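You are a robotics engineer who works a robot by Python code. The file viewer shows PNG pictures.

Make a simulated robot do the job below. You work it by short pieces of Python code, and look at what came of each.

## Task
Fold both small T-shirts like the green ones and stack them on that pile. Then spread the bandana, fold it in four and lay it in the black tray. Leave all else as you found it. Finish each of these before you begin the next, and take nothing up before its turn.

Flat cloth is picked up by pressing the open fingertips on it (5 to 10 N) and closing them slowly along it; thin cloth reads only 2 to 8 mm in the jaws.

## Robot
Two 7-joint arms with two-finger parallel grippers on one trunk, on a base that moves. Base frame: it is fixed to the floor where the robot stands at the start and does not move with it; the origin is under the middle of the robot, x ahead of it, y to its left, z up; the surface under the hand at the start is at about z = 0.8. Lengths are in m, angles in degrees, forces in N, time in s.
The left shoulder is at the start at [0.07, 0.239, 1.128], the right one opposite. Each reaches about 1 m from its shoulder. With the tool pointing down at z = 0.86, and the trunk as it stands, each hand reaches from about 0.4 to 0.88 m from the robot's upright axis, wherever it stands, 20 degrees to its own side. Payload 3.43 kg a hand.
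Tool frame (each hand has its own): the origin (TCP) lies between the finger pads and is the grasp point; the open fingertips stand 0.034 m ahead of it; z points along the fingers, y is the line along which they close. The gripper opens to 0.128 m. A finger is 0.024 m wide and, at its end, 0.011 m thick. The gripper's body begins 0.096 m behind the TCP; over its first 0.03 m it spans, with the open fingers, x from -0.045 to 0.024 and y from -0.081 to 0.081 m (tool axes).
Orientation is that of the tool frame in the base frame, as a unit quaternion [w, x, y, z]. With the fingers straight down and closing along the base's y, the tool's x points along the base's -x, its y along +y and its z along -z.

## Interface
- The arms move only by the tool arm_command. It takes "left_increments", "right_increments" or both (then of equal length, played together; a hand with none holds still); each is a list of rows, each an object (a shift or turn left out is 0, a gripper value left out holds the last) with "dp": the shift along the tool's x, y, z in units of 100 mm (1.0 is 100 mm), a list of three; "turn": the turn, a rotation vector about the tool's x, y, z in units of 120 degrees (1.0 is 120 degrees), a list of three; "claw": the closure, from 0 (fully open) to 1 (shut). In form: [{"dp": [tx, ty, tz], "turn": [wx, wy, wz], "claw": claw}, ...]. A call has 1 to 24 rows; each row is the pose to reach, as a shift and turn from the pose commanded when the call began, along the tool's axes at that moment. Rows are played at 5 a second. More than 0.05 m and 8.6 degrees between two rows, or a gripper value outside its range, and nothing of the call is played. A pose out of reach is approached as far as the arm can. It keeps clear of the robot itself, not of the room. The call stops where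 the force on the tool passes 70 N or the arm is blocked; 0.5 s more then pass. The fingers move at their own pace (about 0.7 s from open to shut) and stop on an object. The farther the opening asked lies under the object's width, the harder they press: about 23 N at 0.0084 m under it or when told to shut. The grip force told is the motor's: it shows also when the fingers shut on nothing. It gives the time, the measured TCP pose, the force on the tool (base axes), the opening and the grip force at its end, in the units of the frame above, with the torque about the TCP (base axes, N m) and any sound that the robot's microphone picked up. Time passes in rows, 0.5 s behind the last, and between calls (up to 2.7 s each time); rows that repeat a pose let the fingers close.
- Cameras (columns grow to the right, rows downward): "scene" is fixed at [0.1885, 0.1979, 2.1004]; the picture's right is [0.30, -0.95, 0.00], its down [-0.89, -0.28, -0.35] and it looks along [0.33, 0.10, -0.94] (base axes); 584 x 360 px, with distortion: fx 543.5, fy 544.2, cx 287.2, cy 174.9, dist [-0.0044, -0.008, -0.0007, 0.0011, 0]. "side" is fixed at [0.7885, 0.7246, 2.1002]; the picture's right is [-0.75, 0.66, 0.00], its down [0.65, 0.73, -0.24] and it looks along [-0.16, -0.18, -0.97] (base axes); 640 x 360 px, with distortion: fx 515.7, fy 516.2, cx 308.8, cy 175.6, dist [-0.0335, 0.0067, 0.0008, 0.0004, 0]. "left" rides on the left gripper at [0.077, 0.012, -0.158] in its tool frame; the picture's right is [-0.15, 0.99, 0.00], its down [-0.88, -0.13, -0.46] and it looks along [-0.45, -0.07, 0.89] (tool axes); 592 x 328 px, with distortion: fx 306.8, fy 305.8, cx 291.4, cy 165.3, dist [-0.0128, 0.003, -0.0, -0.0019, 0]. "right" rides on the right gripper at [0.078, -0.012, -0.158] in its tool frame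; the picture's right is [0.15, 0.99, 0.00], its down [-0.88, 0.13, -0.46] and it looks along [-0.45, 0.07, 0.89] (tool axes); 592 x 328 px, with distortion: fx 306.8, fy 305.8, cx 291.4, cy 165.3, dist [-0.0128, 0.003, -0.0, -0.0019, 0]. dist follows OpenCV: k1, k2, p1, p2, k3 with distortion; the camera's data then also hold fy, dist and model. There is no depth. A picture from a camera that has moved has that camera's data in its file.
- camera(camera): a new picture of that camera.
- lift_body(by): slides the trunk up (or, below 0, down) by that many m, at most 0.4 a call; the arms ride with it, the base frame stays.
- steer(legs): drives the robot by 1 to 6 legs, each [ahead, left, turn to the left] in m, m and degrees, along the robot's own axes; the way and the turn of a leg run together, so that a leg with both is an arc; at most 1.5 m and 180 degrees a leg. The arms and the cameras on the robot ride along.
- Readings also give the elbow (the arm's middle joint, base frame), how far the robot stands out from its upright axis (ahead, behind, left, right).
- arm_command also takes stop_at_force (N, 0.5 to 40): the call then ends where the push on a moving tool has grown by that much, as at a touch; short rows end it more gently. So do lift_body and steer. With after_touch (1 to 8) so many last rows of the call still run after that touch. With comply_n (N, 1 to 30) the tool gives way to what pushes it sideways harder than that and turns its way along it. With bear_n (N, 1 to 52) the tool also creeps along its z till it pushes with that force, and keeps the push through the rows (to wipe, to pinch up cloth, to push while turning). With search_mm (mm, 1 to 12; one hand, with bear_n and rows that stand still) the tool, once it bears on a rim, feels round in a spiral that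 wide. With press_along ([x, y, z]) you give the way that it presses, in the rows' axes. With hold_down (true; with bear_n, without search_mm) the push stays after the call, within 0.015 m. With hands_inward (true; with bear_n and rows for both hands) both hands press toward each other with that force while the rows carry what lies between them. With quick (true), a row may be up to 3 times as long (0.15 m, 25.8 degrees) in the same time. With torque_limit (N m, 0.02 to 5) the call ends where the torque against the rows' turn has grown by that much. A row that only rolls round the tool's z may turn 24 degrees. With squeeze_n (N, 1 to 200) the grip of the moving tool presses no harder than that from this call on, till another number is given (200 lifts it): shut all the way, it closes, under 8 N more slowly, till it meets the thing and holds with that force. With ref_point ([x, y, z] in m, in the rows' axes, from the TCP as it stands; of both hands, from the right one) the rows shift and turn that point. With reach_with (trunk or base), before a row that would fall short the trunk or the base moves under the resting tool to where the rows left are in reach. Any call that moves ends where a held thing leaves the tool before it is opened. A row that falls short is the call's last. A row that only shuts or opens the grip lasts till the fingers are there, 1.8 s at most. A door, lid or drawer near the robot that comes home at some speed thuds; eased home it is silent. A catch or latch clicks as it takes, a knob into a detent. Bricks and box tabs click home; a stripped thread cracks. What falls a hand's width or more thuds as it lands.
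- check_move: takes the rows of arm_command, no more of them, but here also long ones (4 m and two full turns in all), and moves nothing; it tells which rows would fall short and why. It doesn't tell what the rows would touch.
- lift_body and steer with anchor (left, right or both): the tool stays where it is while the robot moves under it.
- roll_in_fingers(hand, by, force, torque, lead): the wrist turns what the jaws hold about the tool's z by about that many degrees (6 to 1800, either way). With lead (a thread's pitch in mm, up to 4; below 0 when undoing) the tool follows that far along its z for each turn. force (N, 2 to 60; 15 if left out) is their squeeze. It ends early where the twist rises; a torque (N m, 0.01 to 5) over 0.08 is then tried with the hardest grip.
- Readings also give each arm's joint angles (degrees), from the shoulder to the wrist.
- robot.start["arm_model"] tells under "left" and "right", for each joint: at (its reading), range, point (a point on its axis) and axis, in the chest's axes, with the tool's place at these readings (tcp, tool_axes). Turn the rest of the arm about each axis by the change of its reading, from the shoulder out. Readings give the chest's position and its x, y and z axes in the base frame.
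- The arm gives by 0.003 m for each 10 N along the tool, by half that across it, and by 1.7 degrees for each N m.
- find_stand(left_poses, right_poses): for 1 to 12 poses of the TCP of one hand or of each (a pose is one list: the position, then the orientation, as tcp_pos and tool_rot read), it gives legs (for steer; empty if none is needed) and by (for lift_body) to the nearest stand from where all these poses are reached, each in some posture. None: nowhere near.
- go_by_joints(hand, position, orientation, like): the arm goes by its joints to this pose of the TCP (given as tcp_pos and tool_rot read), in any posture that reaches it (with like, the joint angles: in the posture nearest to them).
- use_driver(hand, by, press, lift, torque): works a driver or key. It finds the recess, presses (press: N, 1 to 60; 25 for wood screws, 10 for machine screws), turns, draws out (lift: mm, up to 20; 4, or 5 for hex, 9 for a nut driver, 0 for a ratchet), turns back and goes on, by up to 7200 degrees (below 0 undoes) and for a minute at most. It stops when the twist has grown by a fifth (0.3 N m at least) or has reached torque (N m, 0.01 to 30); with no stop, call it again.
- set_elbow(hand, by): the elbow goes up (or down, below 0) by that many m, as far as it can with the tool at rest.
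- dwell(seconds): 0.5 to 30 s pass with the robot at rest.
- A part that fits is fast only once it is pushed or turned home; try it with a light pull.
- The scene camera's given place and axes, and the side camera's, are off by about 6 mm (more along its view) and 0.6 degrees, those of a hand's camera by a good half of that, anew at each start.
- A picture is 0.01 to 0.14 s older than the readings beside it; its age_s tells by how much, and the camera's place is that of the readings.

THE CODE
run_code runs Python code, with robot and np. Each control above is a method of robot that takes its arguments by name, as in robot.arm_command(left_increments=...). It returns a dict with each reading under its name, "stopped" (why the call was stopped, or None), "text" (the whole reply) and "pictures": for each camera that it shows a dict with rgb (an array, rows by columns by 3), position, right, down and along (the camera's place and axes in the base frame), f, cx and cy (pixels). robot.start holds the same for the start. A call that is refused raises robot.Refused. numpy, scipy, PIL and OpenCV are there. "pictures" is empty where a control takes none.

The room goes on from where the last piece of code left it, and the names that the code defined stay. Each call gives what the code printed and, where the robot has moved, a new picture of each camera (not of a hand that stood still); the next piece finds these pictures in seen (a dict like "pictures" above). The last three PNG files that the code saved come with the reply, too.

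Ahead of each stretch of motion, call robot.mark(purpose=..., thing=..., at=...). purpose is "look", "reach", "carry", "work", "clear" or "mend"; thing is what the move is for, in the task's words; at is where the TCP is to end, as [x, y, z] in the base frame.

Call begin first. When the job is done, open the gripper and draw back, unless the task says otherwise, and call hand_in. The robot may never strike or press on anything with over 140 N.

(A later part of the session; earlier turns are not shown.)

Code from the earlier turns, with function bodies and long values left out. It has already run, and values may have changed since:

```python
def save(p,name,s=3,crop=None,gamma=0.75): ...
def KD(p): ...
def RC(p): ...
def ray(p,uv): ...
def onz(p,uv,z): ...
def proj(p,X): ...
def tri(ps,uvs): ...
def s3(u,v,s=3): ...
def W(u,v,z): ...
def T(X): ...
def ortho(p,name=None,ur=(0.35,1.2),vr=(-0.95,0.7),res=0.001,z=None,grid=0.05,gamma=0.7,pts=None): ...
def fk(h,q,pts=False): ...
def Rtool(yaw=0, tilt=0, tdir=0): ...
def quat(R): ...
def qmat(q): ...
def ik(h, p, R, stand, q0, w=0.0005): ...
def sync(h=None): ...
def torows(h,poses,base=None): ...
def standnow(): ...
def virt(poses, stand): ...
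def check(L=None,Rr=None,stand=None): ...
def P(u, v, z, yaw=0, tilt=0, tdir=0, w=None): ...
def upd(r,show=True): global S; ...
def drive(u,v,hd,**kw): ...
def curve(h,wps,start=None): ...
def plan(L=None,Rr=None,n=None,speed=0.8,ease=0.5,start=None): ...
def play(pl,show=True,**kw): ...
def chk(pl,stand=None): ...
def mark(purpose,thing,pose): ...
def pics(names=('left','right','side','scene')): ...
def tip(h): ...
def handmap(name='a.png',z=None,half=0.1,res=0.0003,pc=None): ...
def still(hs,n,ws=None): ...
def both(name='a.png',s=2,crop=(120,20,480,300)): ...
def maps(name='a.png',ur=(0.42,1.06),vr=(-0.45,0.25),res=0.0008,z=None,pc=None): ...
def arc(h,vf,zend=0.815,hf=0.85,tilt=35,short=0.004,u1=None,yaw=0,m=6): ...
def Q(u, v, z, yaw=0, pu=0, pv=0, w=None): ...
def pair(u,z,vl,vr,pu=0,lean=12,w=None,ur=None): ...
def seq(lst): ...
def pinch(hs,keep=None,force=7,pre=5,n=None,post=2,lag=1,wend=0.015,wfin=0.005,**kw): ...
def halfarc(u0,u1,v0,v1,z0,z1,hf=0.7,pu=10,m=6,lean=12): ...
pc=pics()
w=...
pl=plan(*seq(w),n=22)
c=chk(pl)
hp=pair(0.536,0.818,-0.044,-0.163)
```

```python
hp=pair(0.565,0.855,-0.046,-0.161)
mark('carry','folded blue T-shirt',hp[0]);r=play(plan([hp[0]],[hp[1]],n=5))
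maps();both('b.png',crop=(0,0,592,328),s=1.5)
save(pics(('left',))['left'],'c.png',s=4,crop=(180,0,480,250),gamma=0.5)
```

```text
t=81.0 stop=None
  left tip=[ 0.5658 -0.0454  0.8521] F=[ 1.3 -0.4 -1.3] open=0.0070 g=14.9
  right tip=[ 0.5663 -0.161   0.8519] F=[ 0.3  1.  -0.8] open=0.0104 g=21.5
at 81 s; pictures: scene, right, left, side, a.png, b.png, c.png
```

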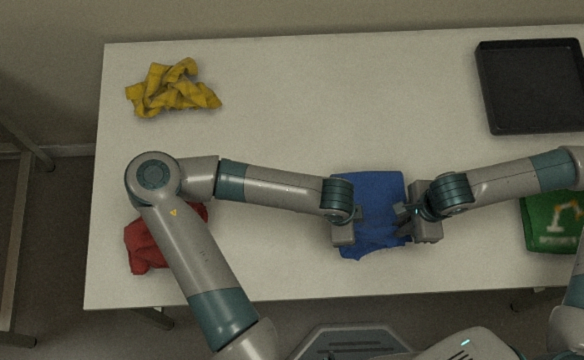

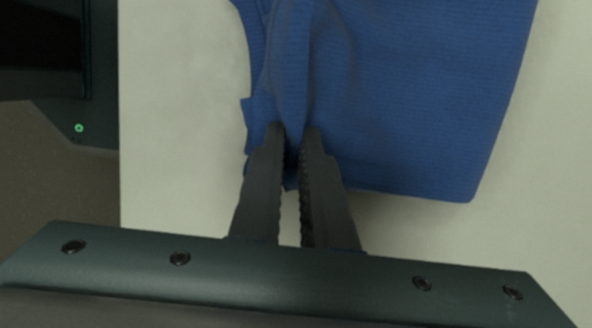

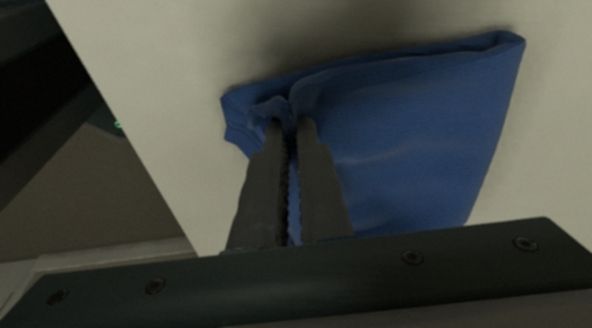

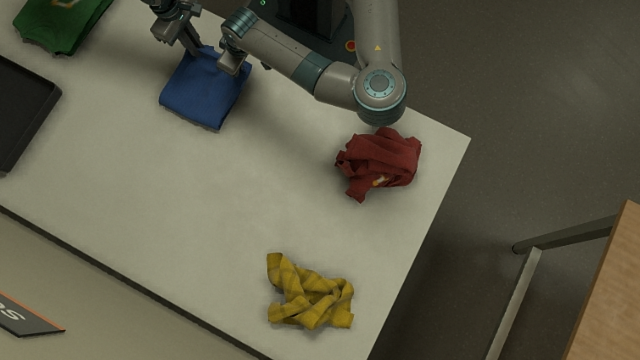

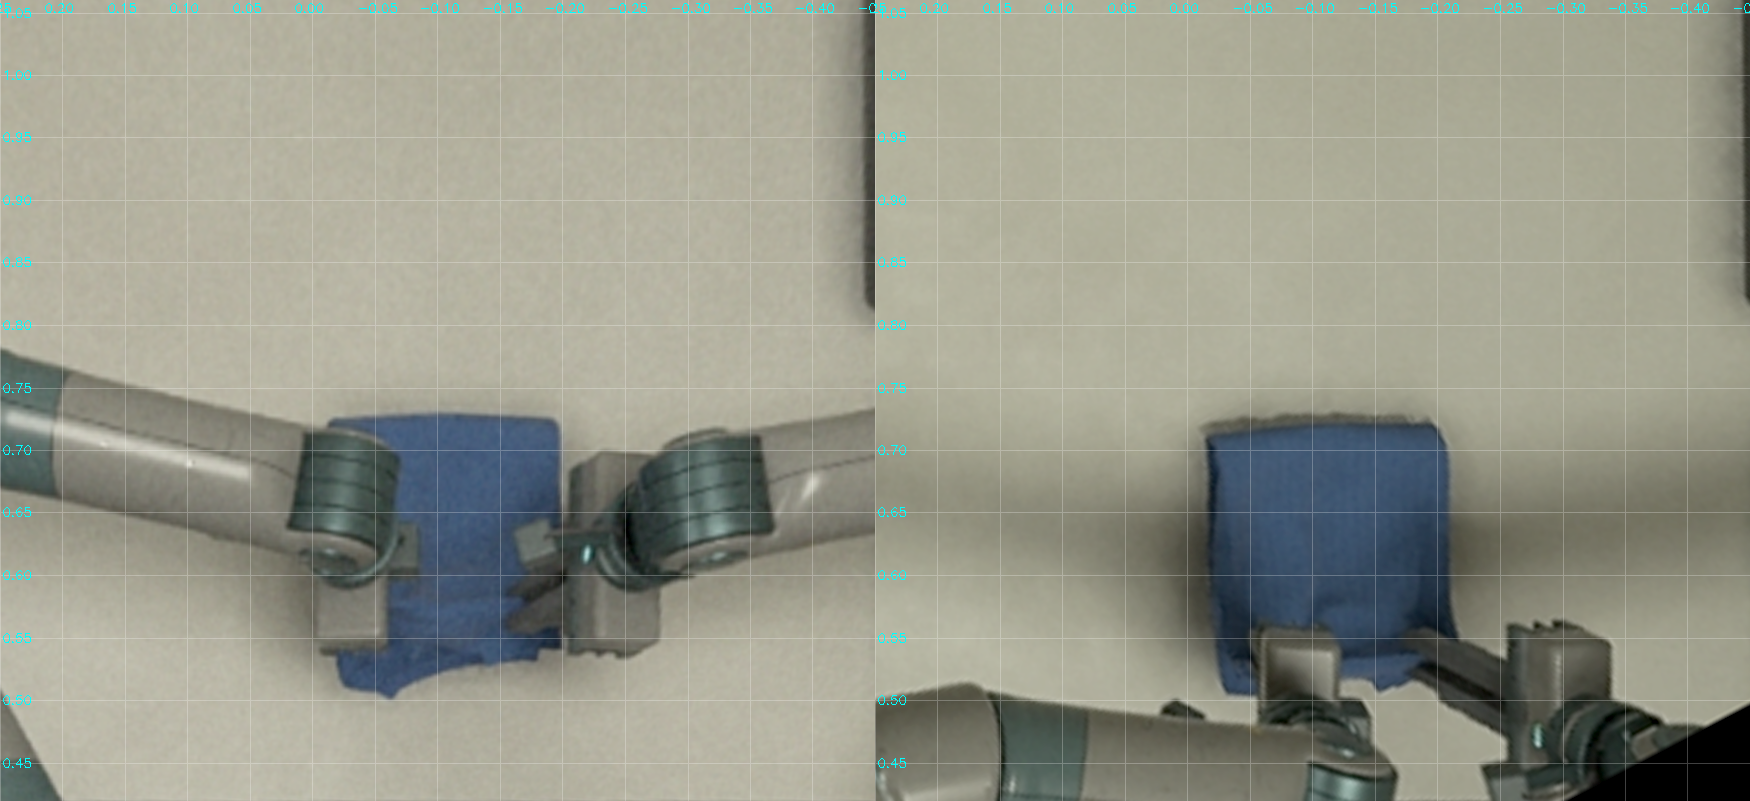

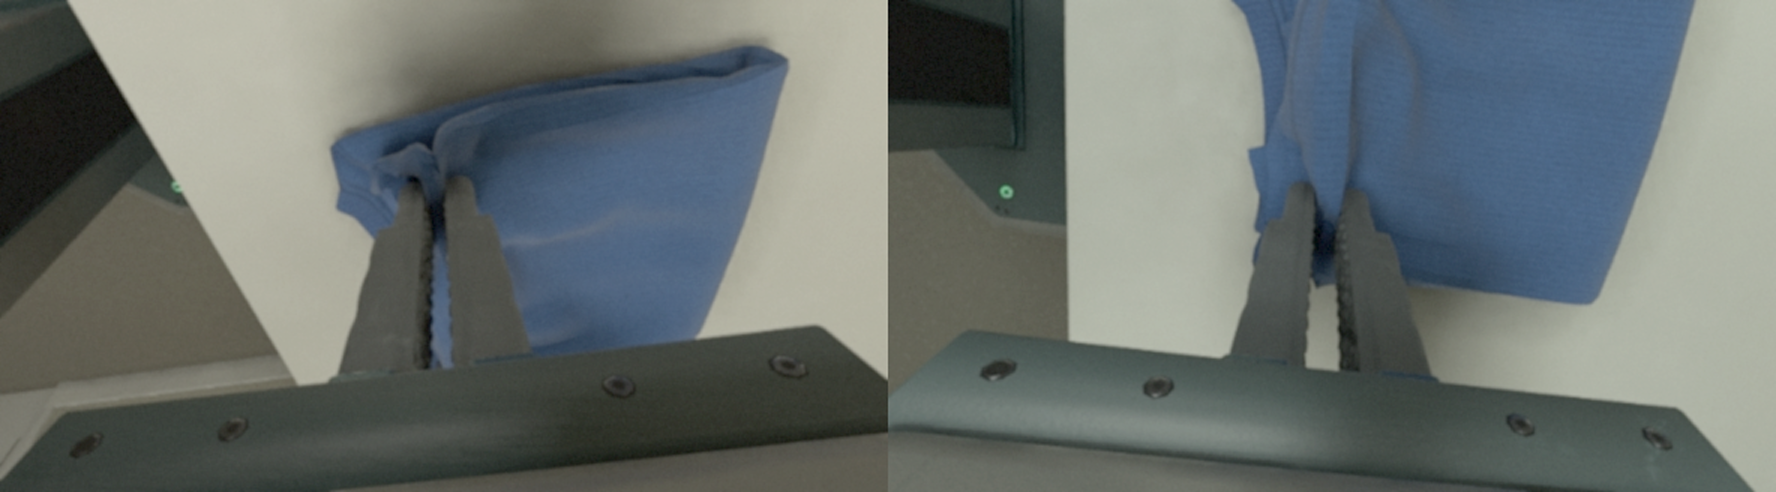

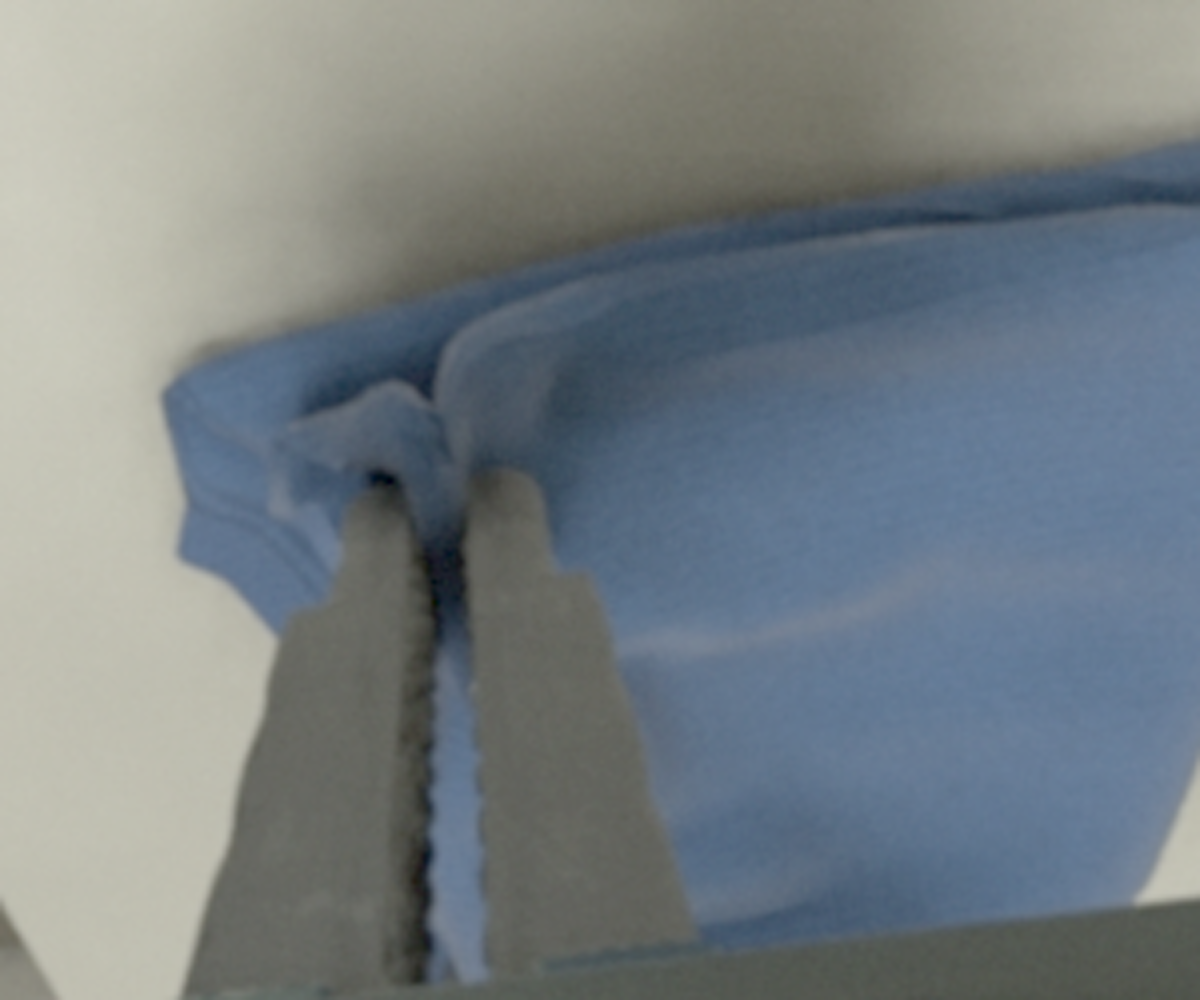

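```python
sync()
La=[Q(0.557,-0.041,0.822,-90,0,-10,w=0.0),Q(0.548,-0.040,0.821,-90,2,-9,w=0.03),Q(0.538,-0.039,0.821,-90,3,-8,w=0.06),Q(0.55,-0.037,0.848,-90,2,-6,w=0.06)]
Ra=[Q(0.556,-0.160,0.815,-90,0,13,w=0.0)]+[Q(0.555,-0.160,0.812,-90,0,15,w=0.0)]*3
pl=plan(La,Ra,n=12);c=chk(pl);print(c)
if 'every row' in c:
    mark('mend','folded blue T-shirt',La[-1]);r=play(pl);maps();both('b.png',crop=(0,0,592,328),s=1.5);handmap('c.png',z=0.815,half=0.11,res=0.00027)
```

```text
N=12 every row is in reach
t=84.0 stop=None
  left tip=[ 0.5497 -0.0371  0.848 ] F=[ 0.7  0.4 -1.1] open=0.0602 g=0.1
  right tip=[ 0.5547 -0.1603  0.8126] F=[0.5 0.6 1.7] open=0.0104 g=20.8
at 84 s; pictures: scene, right, left, side, a.png, b.png, c.png
```

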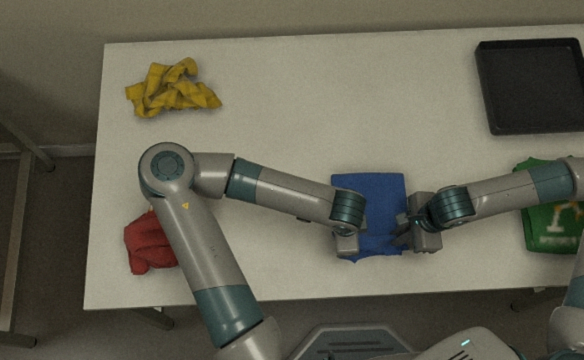

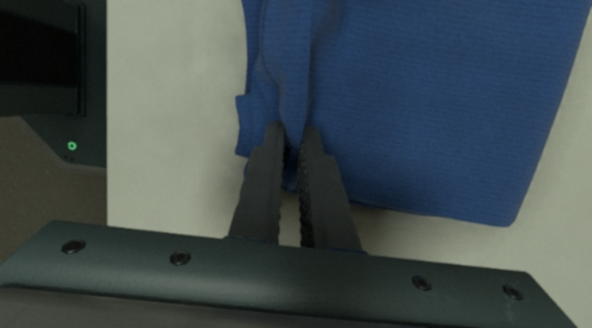

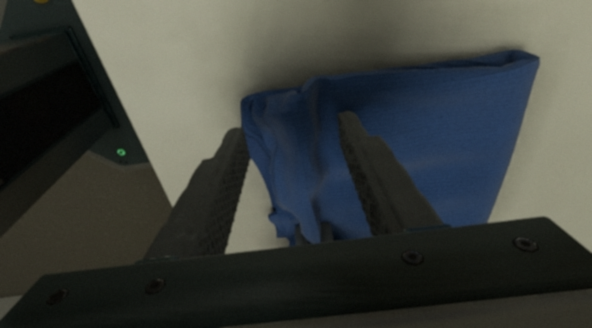

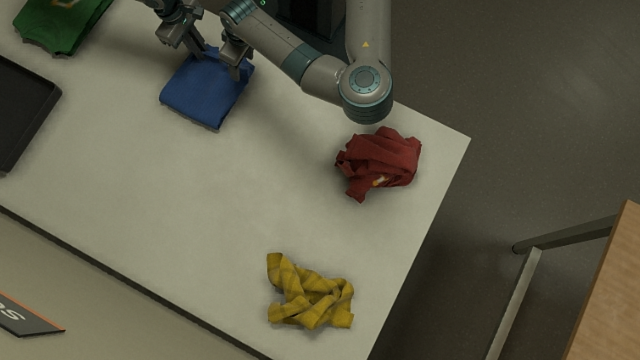

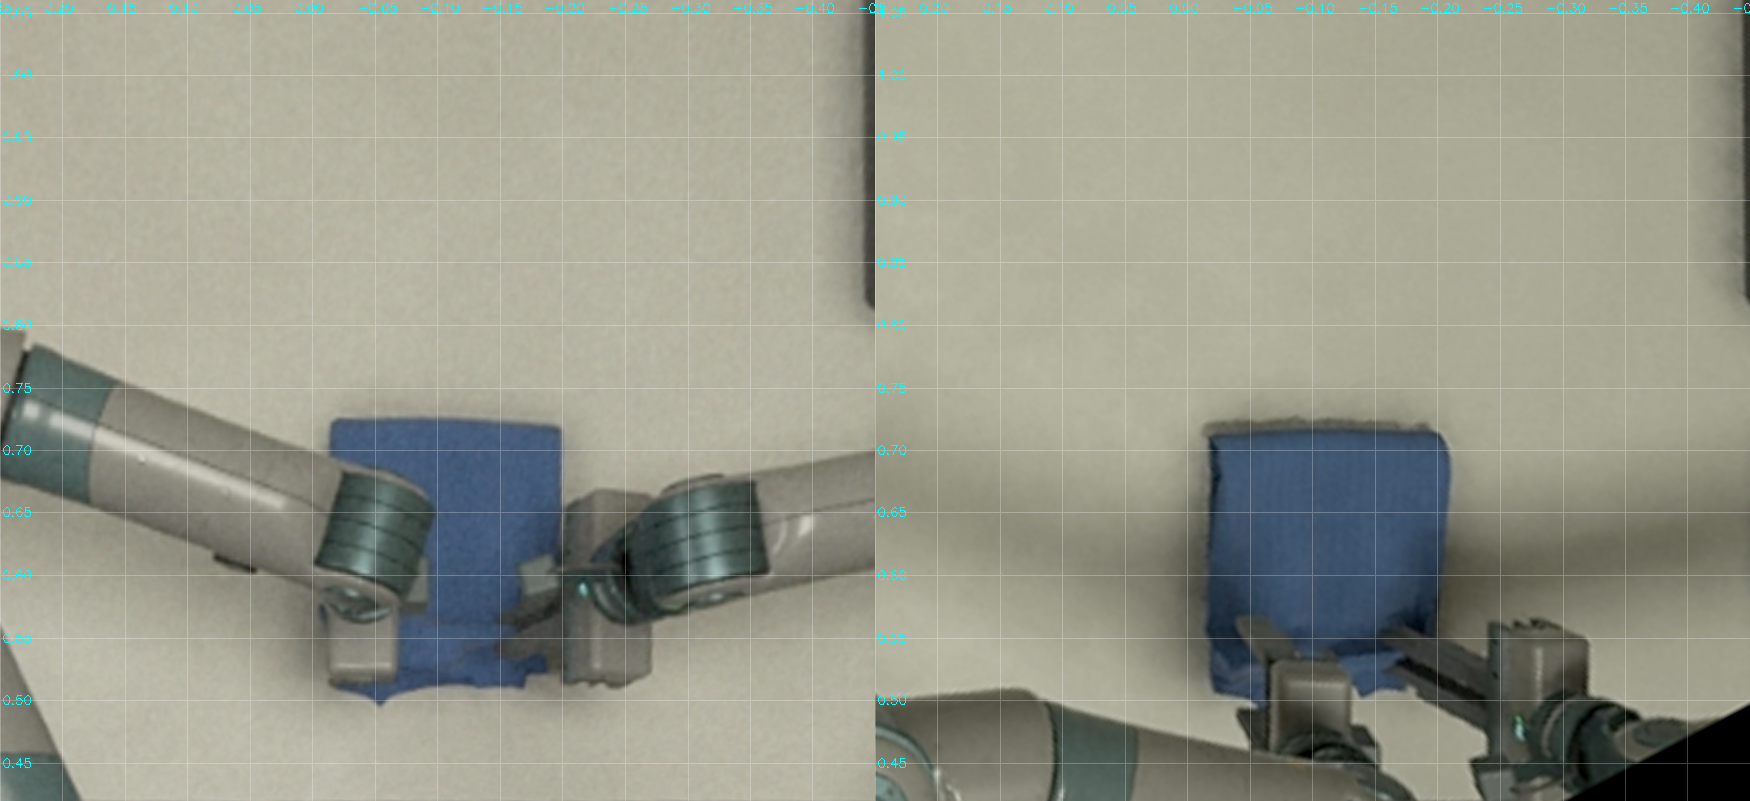

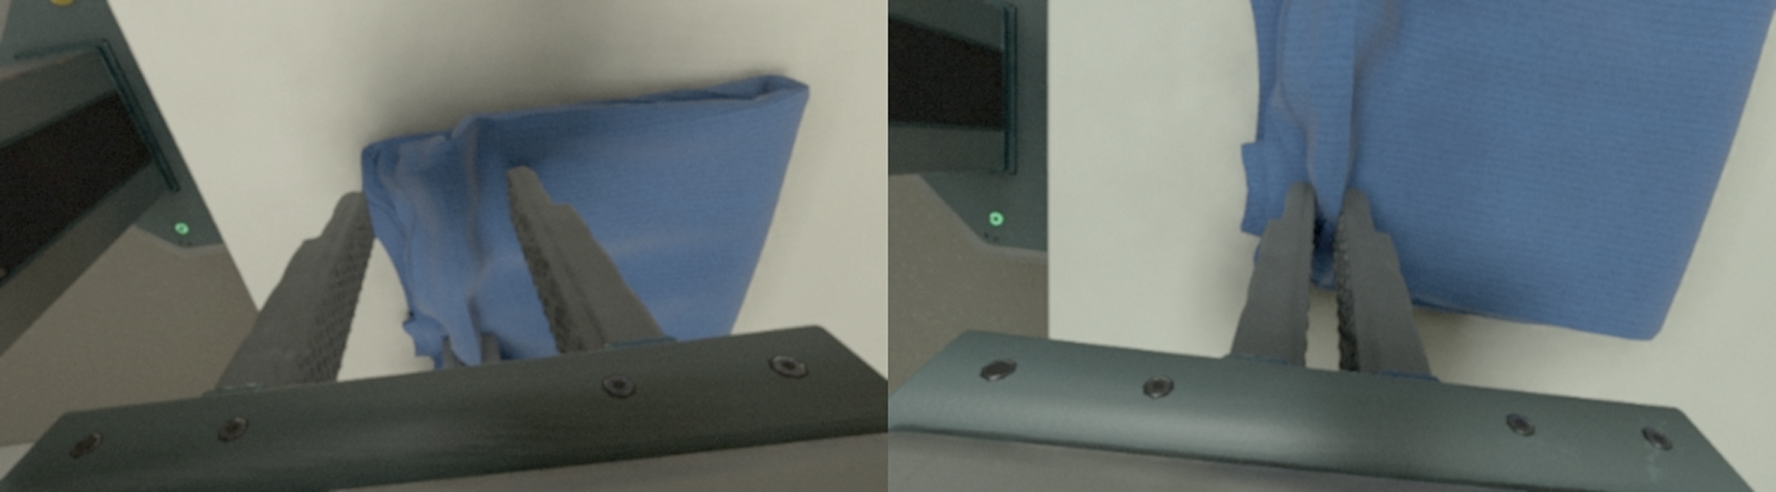

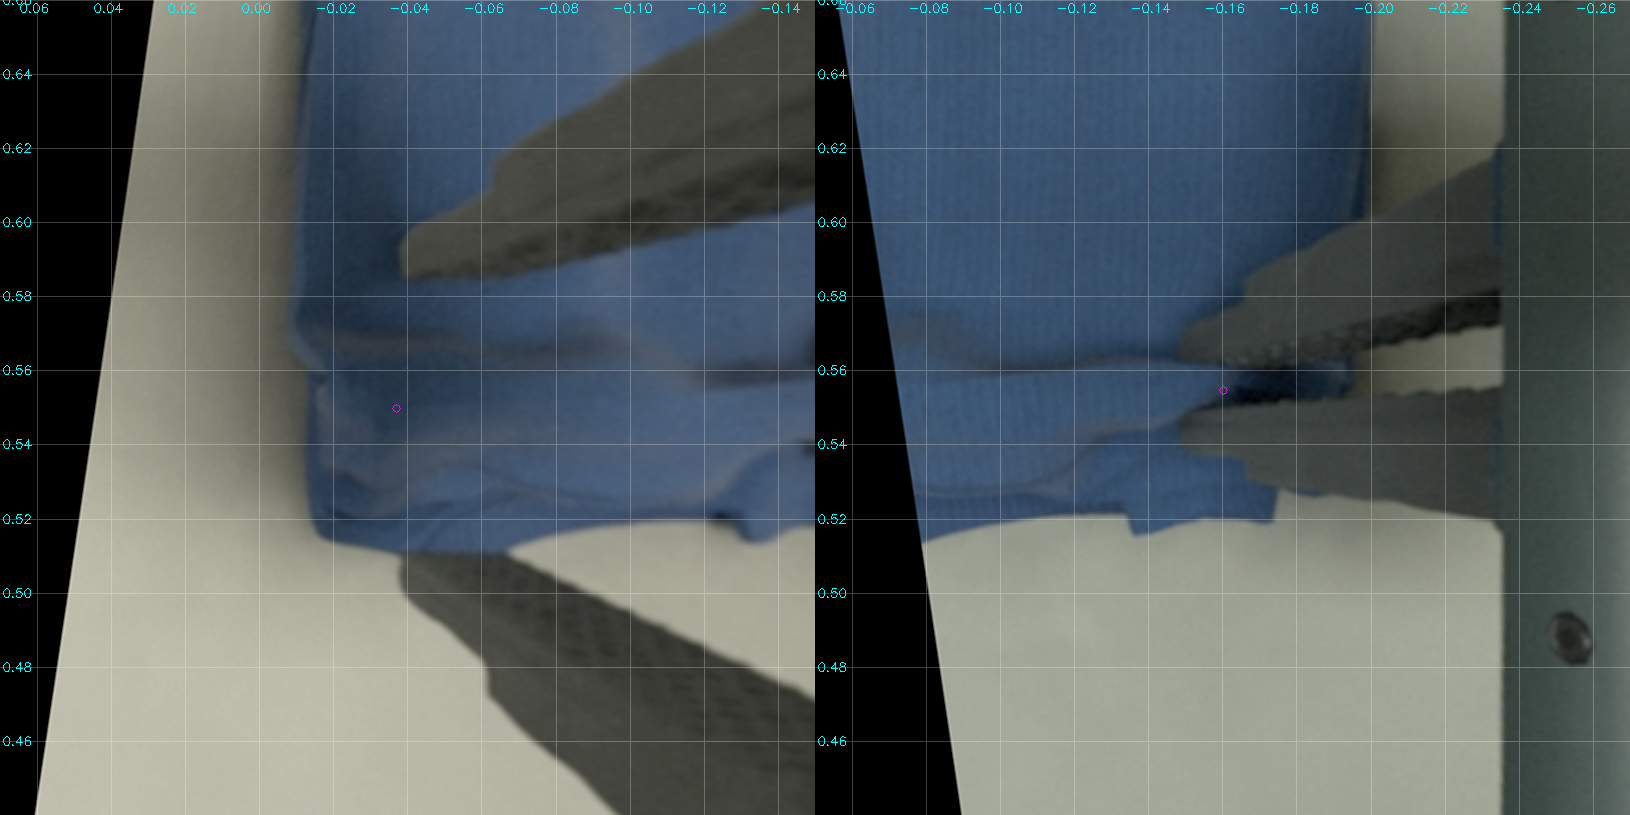

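```python
def tpinch(h,ufar,v,z,w0,dz,lean,sgn=1,wend=0.024,wfin=0.014,n=6,pre=5):
    # closing along u; the finger at ufar stays; the other, dz lower, sweeps toward it (sgn=+1: it sweeps toward +u)
    def pose(w,wc): return Q(ufar-sgn*w/2,v,z,-90,sgn*np.degrees(np.arcsin(dz/(w+0.011))),lean,wc)
    mid=[w0+(wend-w0)*i/n for i in range(1,n+1)]
    ws=[w0]*pre+mid+[0.0]*3;geo=([w0]*pre+mid+[wfin]*4)[1:]
    return [pose(g,wc) for g,wc in zip(geo,ws)]
rows=tpinch('left',0.586,-0.041,0.814,0.06,0.004,-6)
mark('mend','folded blue T-shirt',rows[0]);r=play(plan([rows[0]],n=4))
r=play({'left':rows},bear_n=10)
both('b.png',crop=(0,0,592,328),s=1.5);save(pics(('left',))['left'],'c.png',s=4,crop=(180,0,480,250),gamma=0.5)
```

```text
t=85.2 stop=None
  left tip=[ 0.5555 -0.0415  0.8139] F=[1.5 0.1 0.3] open=0.0602 g=0.1
  right tip=[ 0.5547 -0.1602  0.8126] F=[0.7 0.6 2. ] open=0.0104 g=20.8
t=88.4 stop=None
  left tip=[ 0.5786 -0.0425  0.8083] F=[-1.4 -1.1  9.4] open=0.0118 g=23.2
  right tip=[ 0.5544 -0.1603  0.8127] F=[0.6 1.1 2.1] open=0.0104 g=20.1
at 90 s; pictures: scene, left, side, b.png, c.png
```

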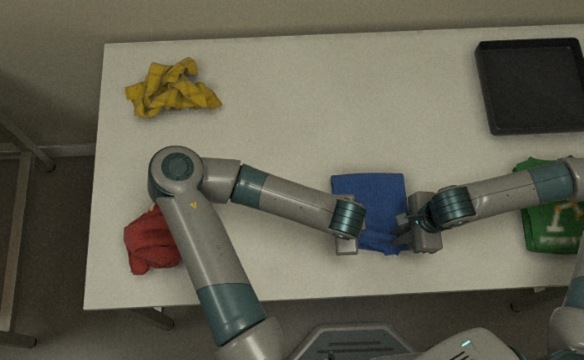

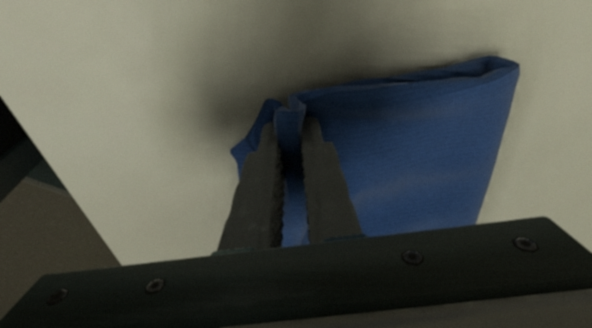

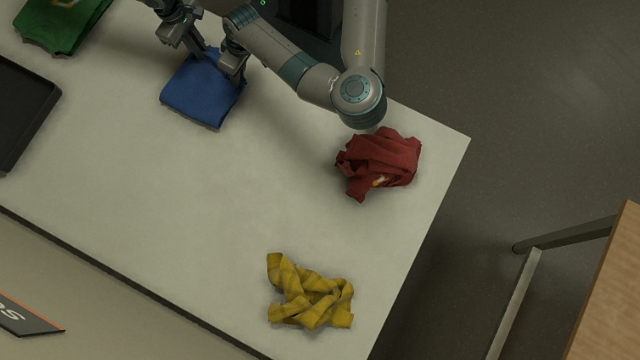

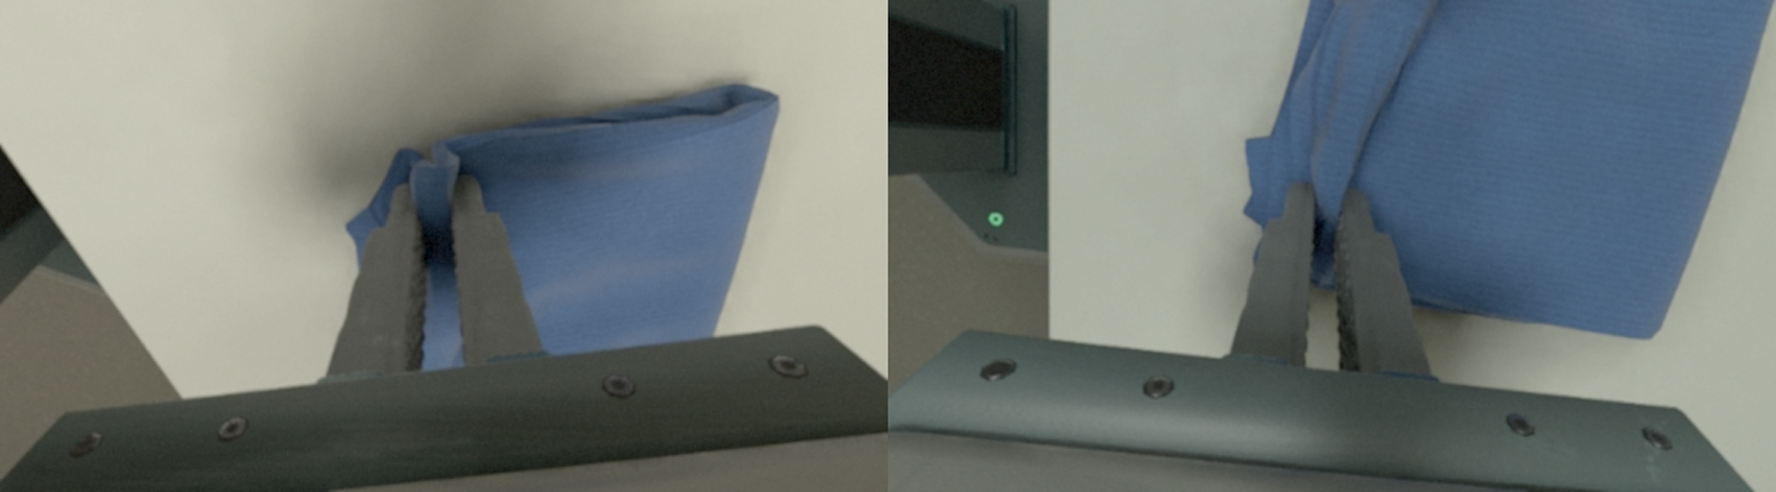

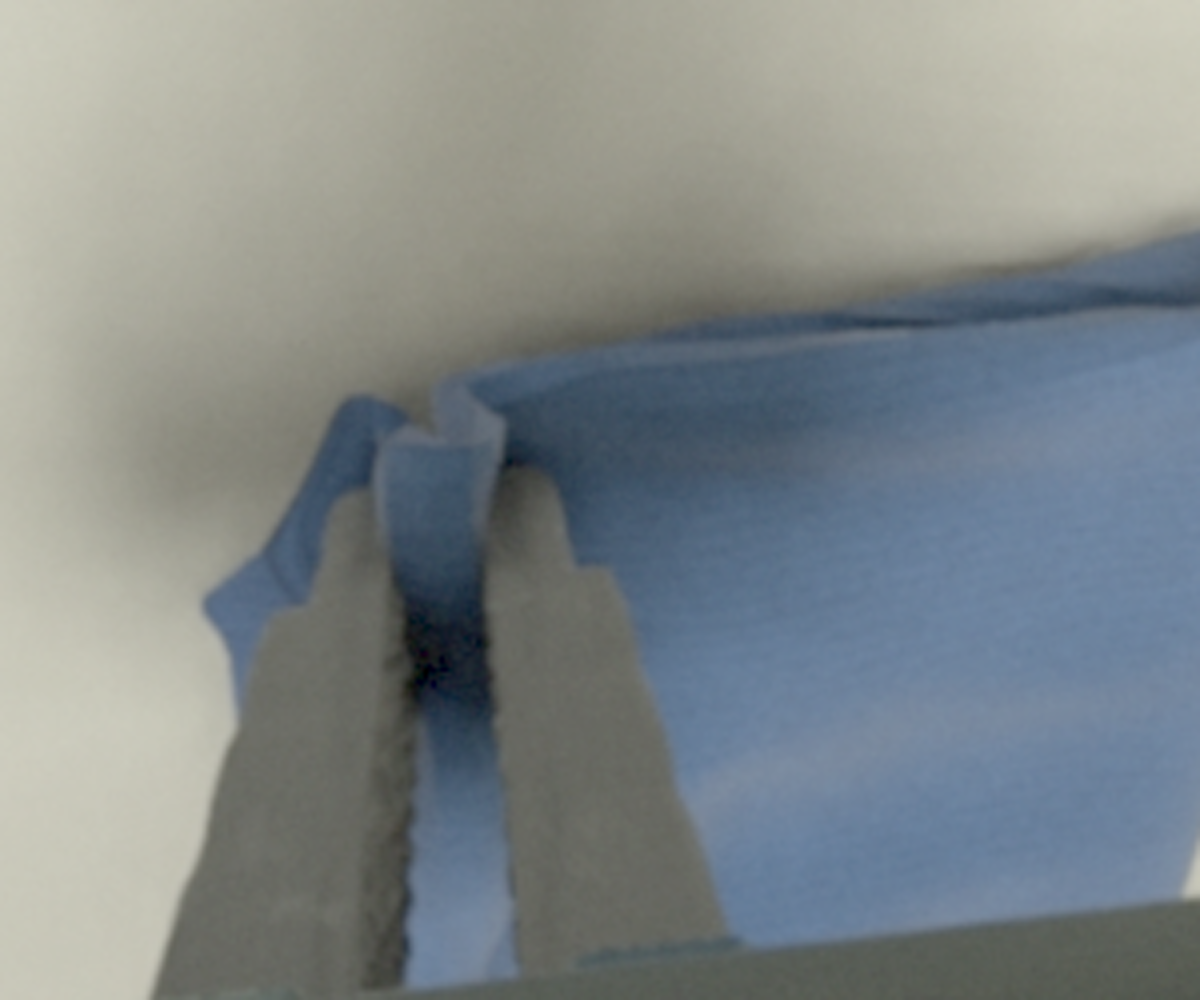

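```python
sync()
La=[Q(0.59,-0.042,0.86,-90,4,-9),Q(0.64,-0.042,0.94,-90,-5,-12),Q(0.63,-0.042,1.03,-90,-10,-12)]
Ra=[Q(0.568,-0.161,0.868,-90,0,14),Q(0.63,-0.161,0.962,-90,-5,12),Q(0.63,-0.161,1.054,-90,-10,12)]
pl=plan(La,Ra,speed=0.45);c=chk(pl);print(c)
if 'every row' in c:
    mark('carry','folded blue T-shirt',La[-1]);r=play(pl);both('b.png',crop=(0,0,592,328),s=1.5)
    pc=pics();save(np.hstack([pc['scene']['rgb'][130:330,280:480],pc['side']['rgb'][0:200,80:280]]),'a.png',s=4)
```

```text
N=13 every row is in reach
t=93.2 stop=None
  left tip=[ 0.6307 -0.0425  1.0261] F=[ 1.7 -0.1 -1.3] open=0.0109 g=20.3
  right tip=[ 0.6308 -0.1615  1.0528] F=[ 0.3  0.8 -1.2] open=0.0104 g=20.2
at 94 s; pictures: scene, right, left, side, b.png, a.png
```

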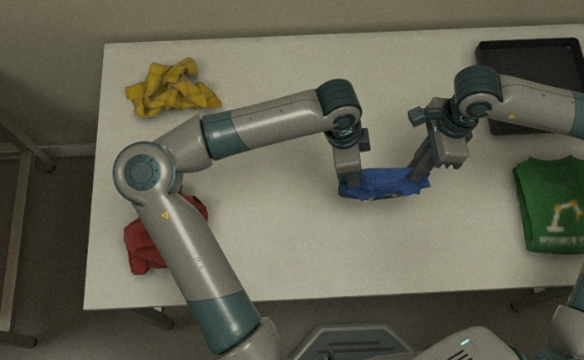

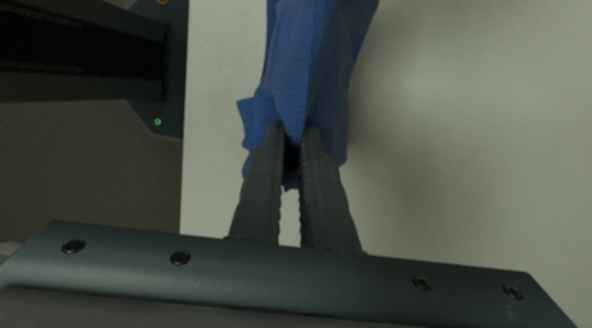

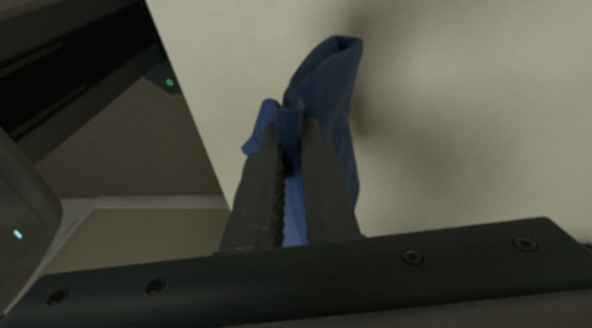

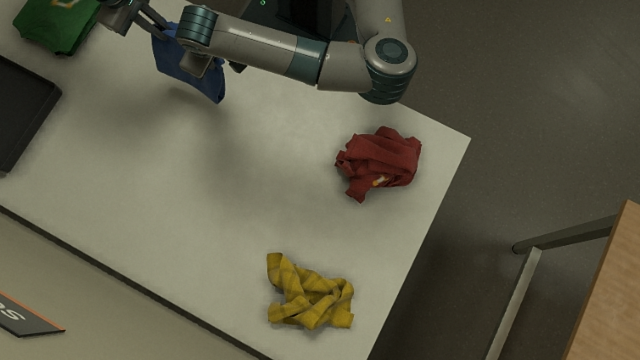

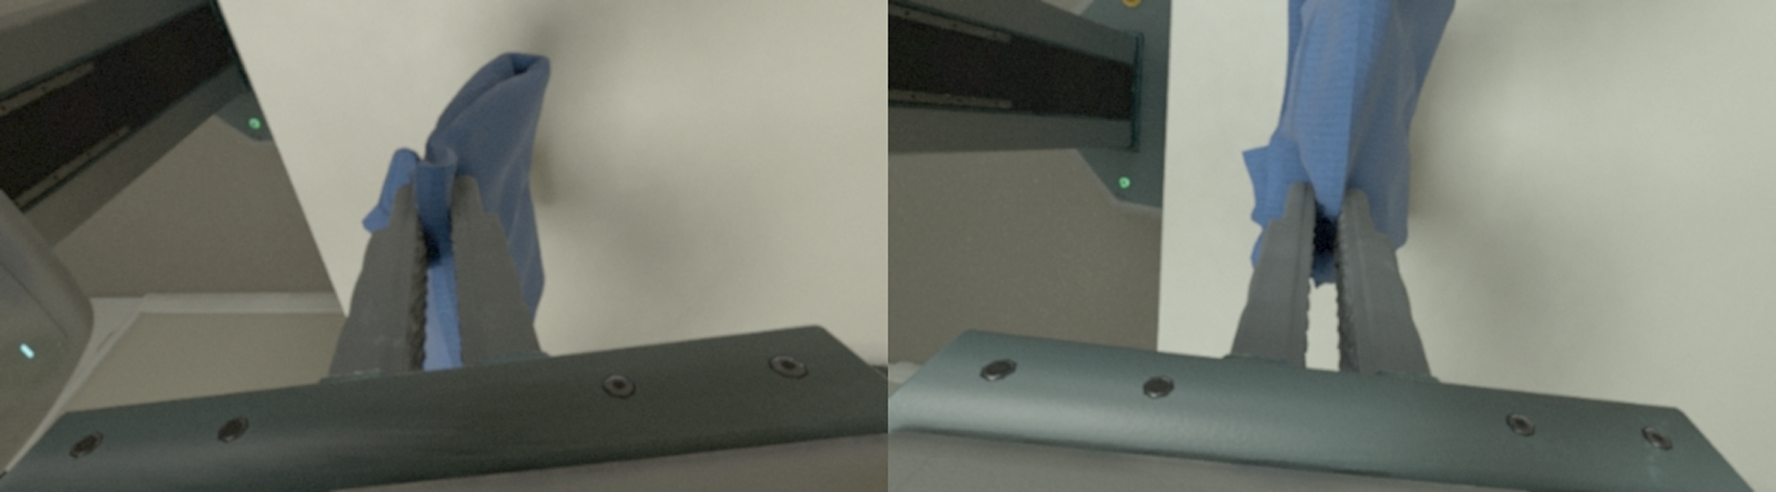

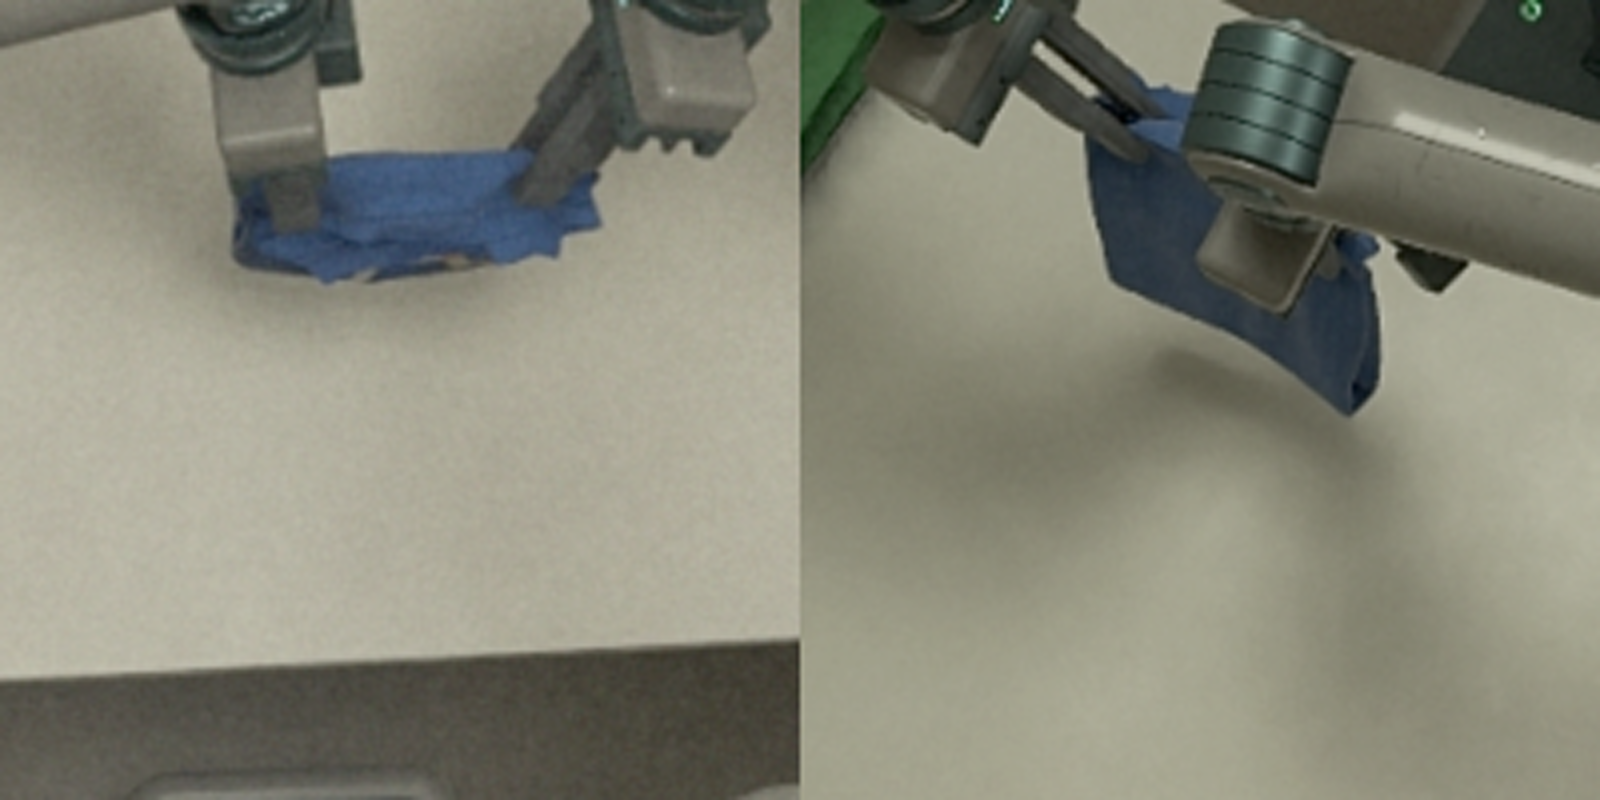

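```python
for n,a,b in [('left',(361,39),(218,103)),('right',(346,163),(158.3,70))]:
    X,e=tri([pc[n],pc['side']],[np.array(a,float),np.array(b,float)]);print(n,T(X),e)
ortho(pc['scene'],'a.png',ur=(0.4,0.85),vr=(-0.75,-0.35),res=0.0005,z=0.835)
```

```text
left [ 0.6782 -0.0126  0.9238] [array([-0.1, -1. ]), array([-0.3, -0.1])]
right [ 0.6755 -0.1937  0.9229] [array([-2.7, -4.8]), array([-2.5,  0.2])]
at 94 s; pictures: a.png
```

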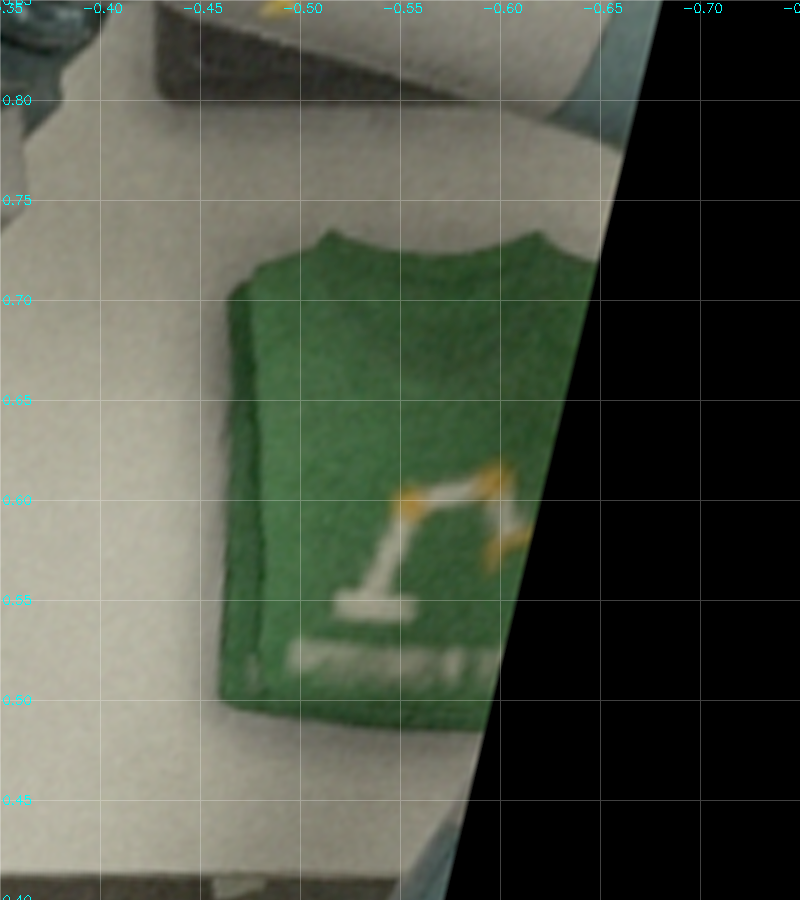

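```python
robot.mark(purpose='carry',thing='folded blue T-shirt',at=W(0.56,-0.51,1.06).tolist())
r=drive(0.06,-0.578,0)
both('b.png',crop=(0,0,592,328),s=1.5);handmap('c.png',z=0.833,half=0.22,res=0.00055)
```

```text
t=97.3 stop=None
  left tip=[ 0.549  -0.5025  1.0255] F=[ 1.7 -0.1 -1. ] open=0.0109 g=21.0
  right tip=[ 0.5502 -0.6209  1.0524] F=[ 0.1  0.5 -0.9] open=0.0104 g=19.9
stand [ 0.064 -0.574  0.     1.137]
at 97 s; pictures: scene, right, left, side, b.png, c.png
```

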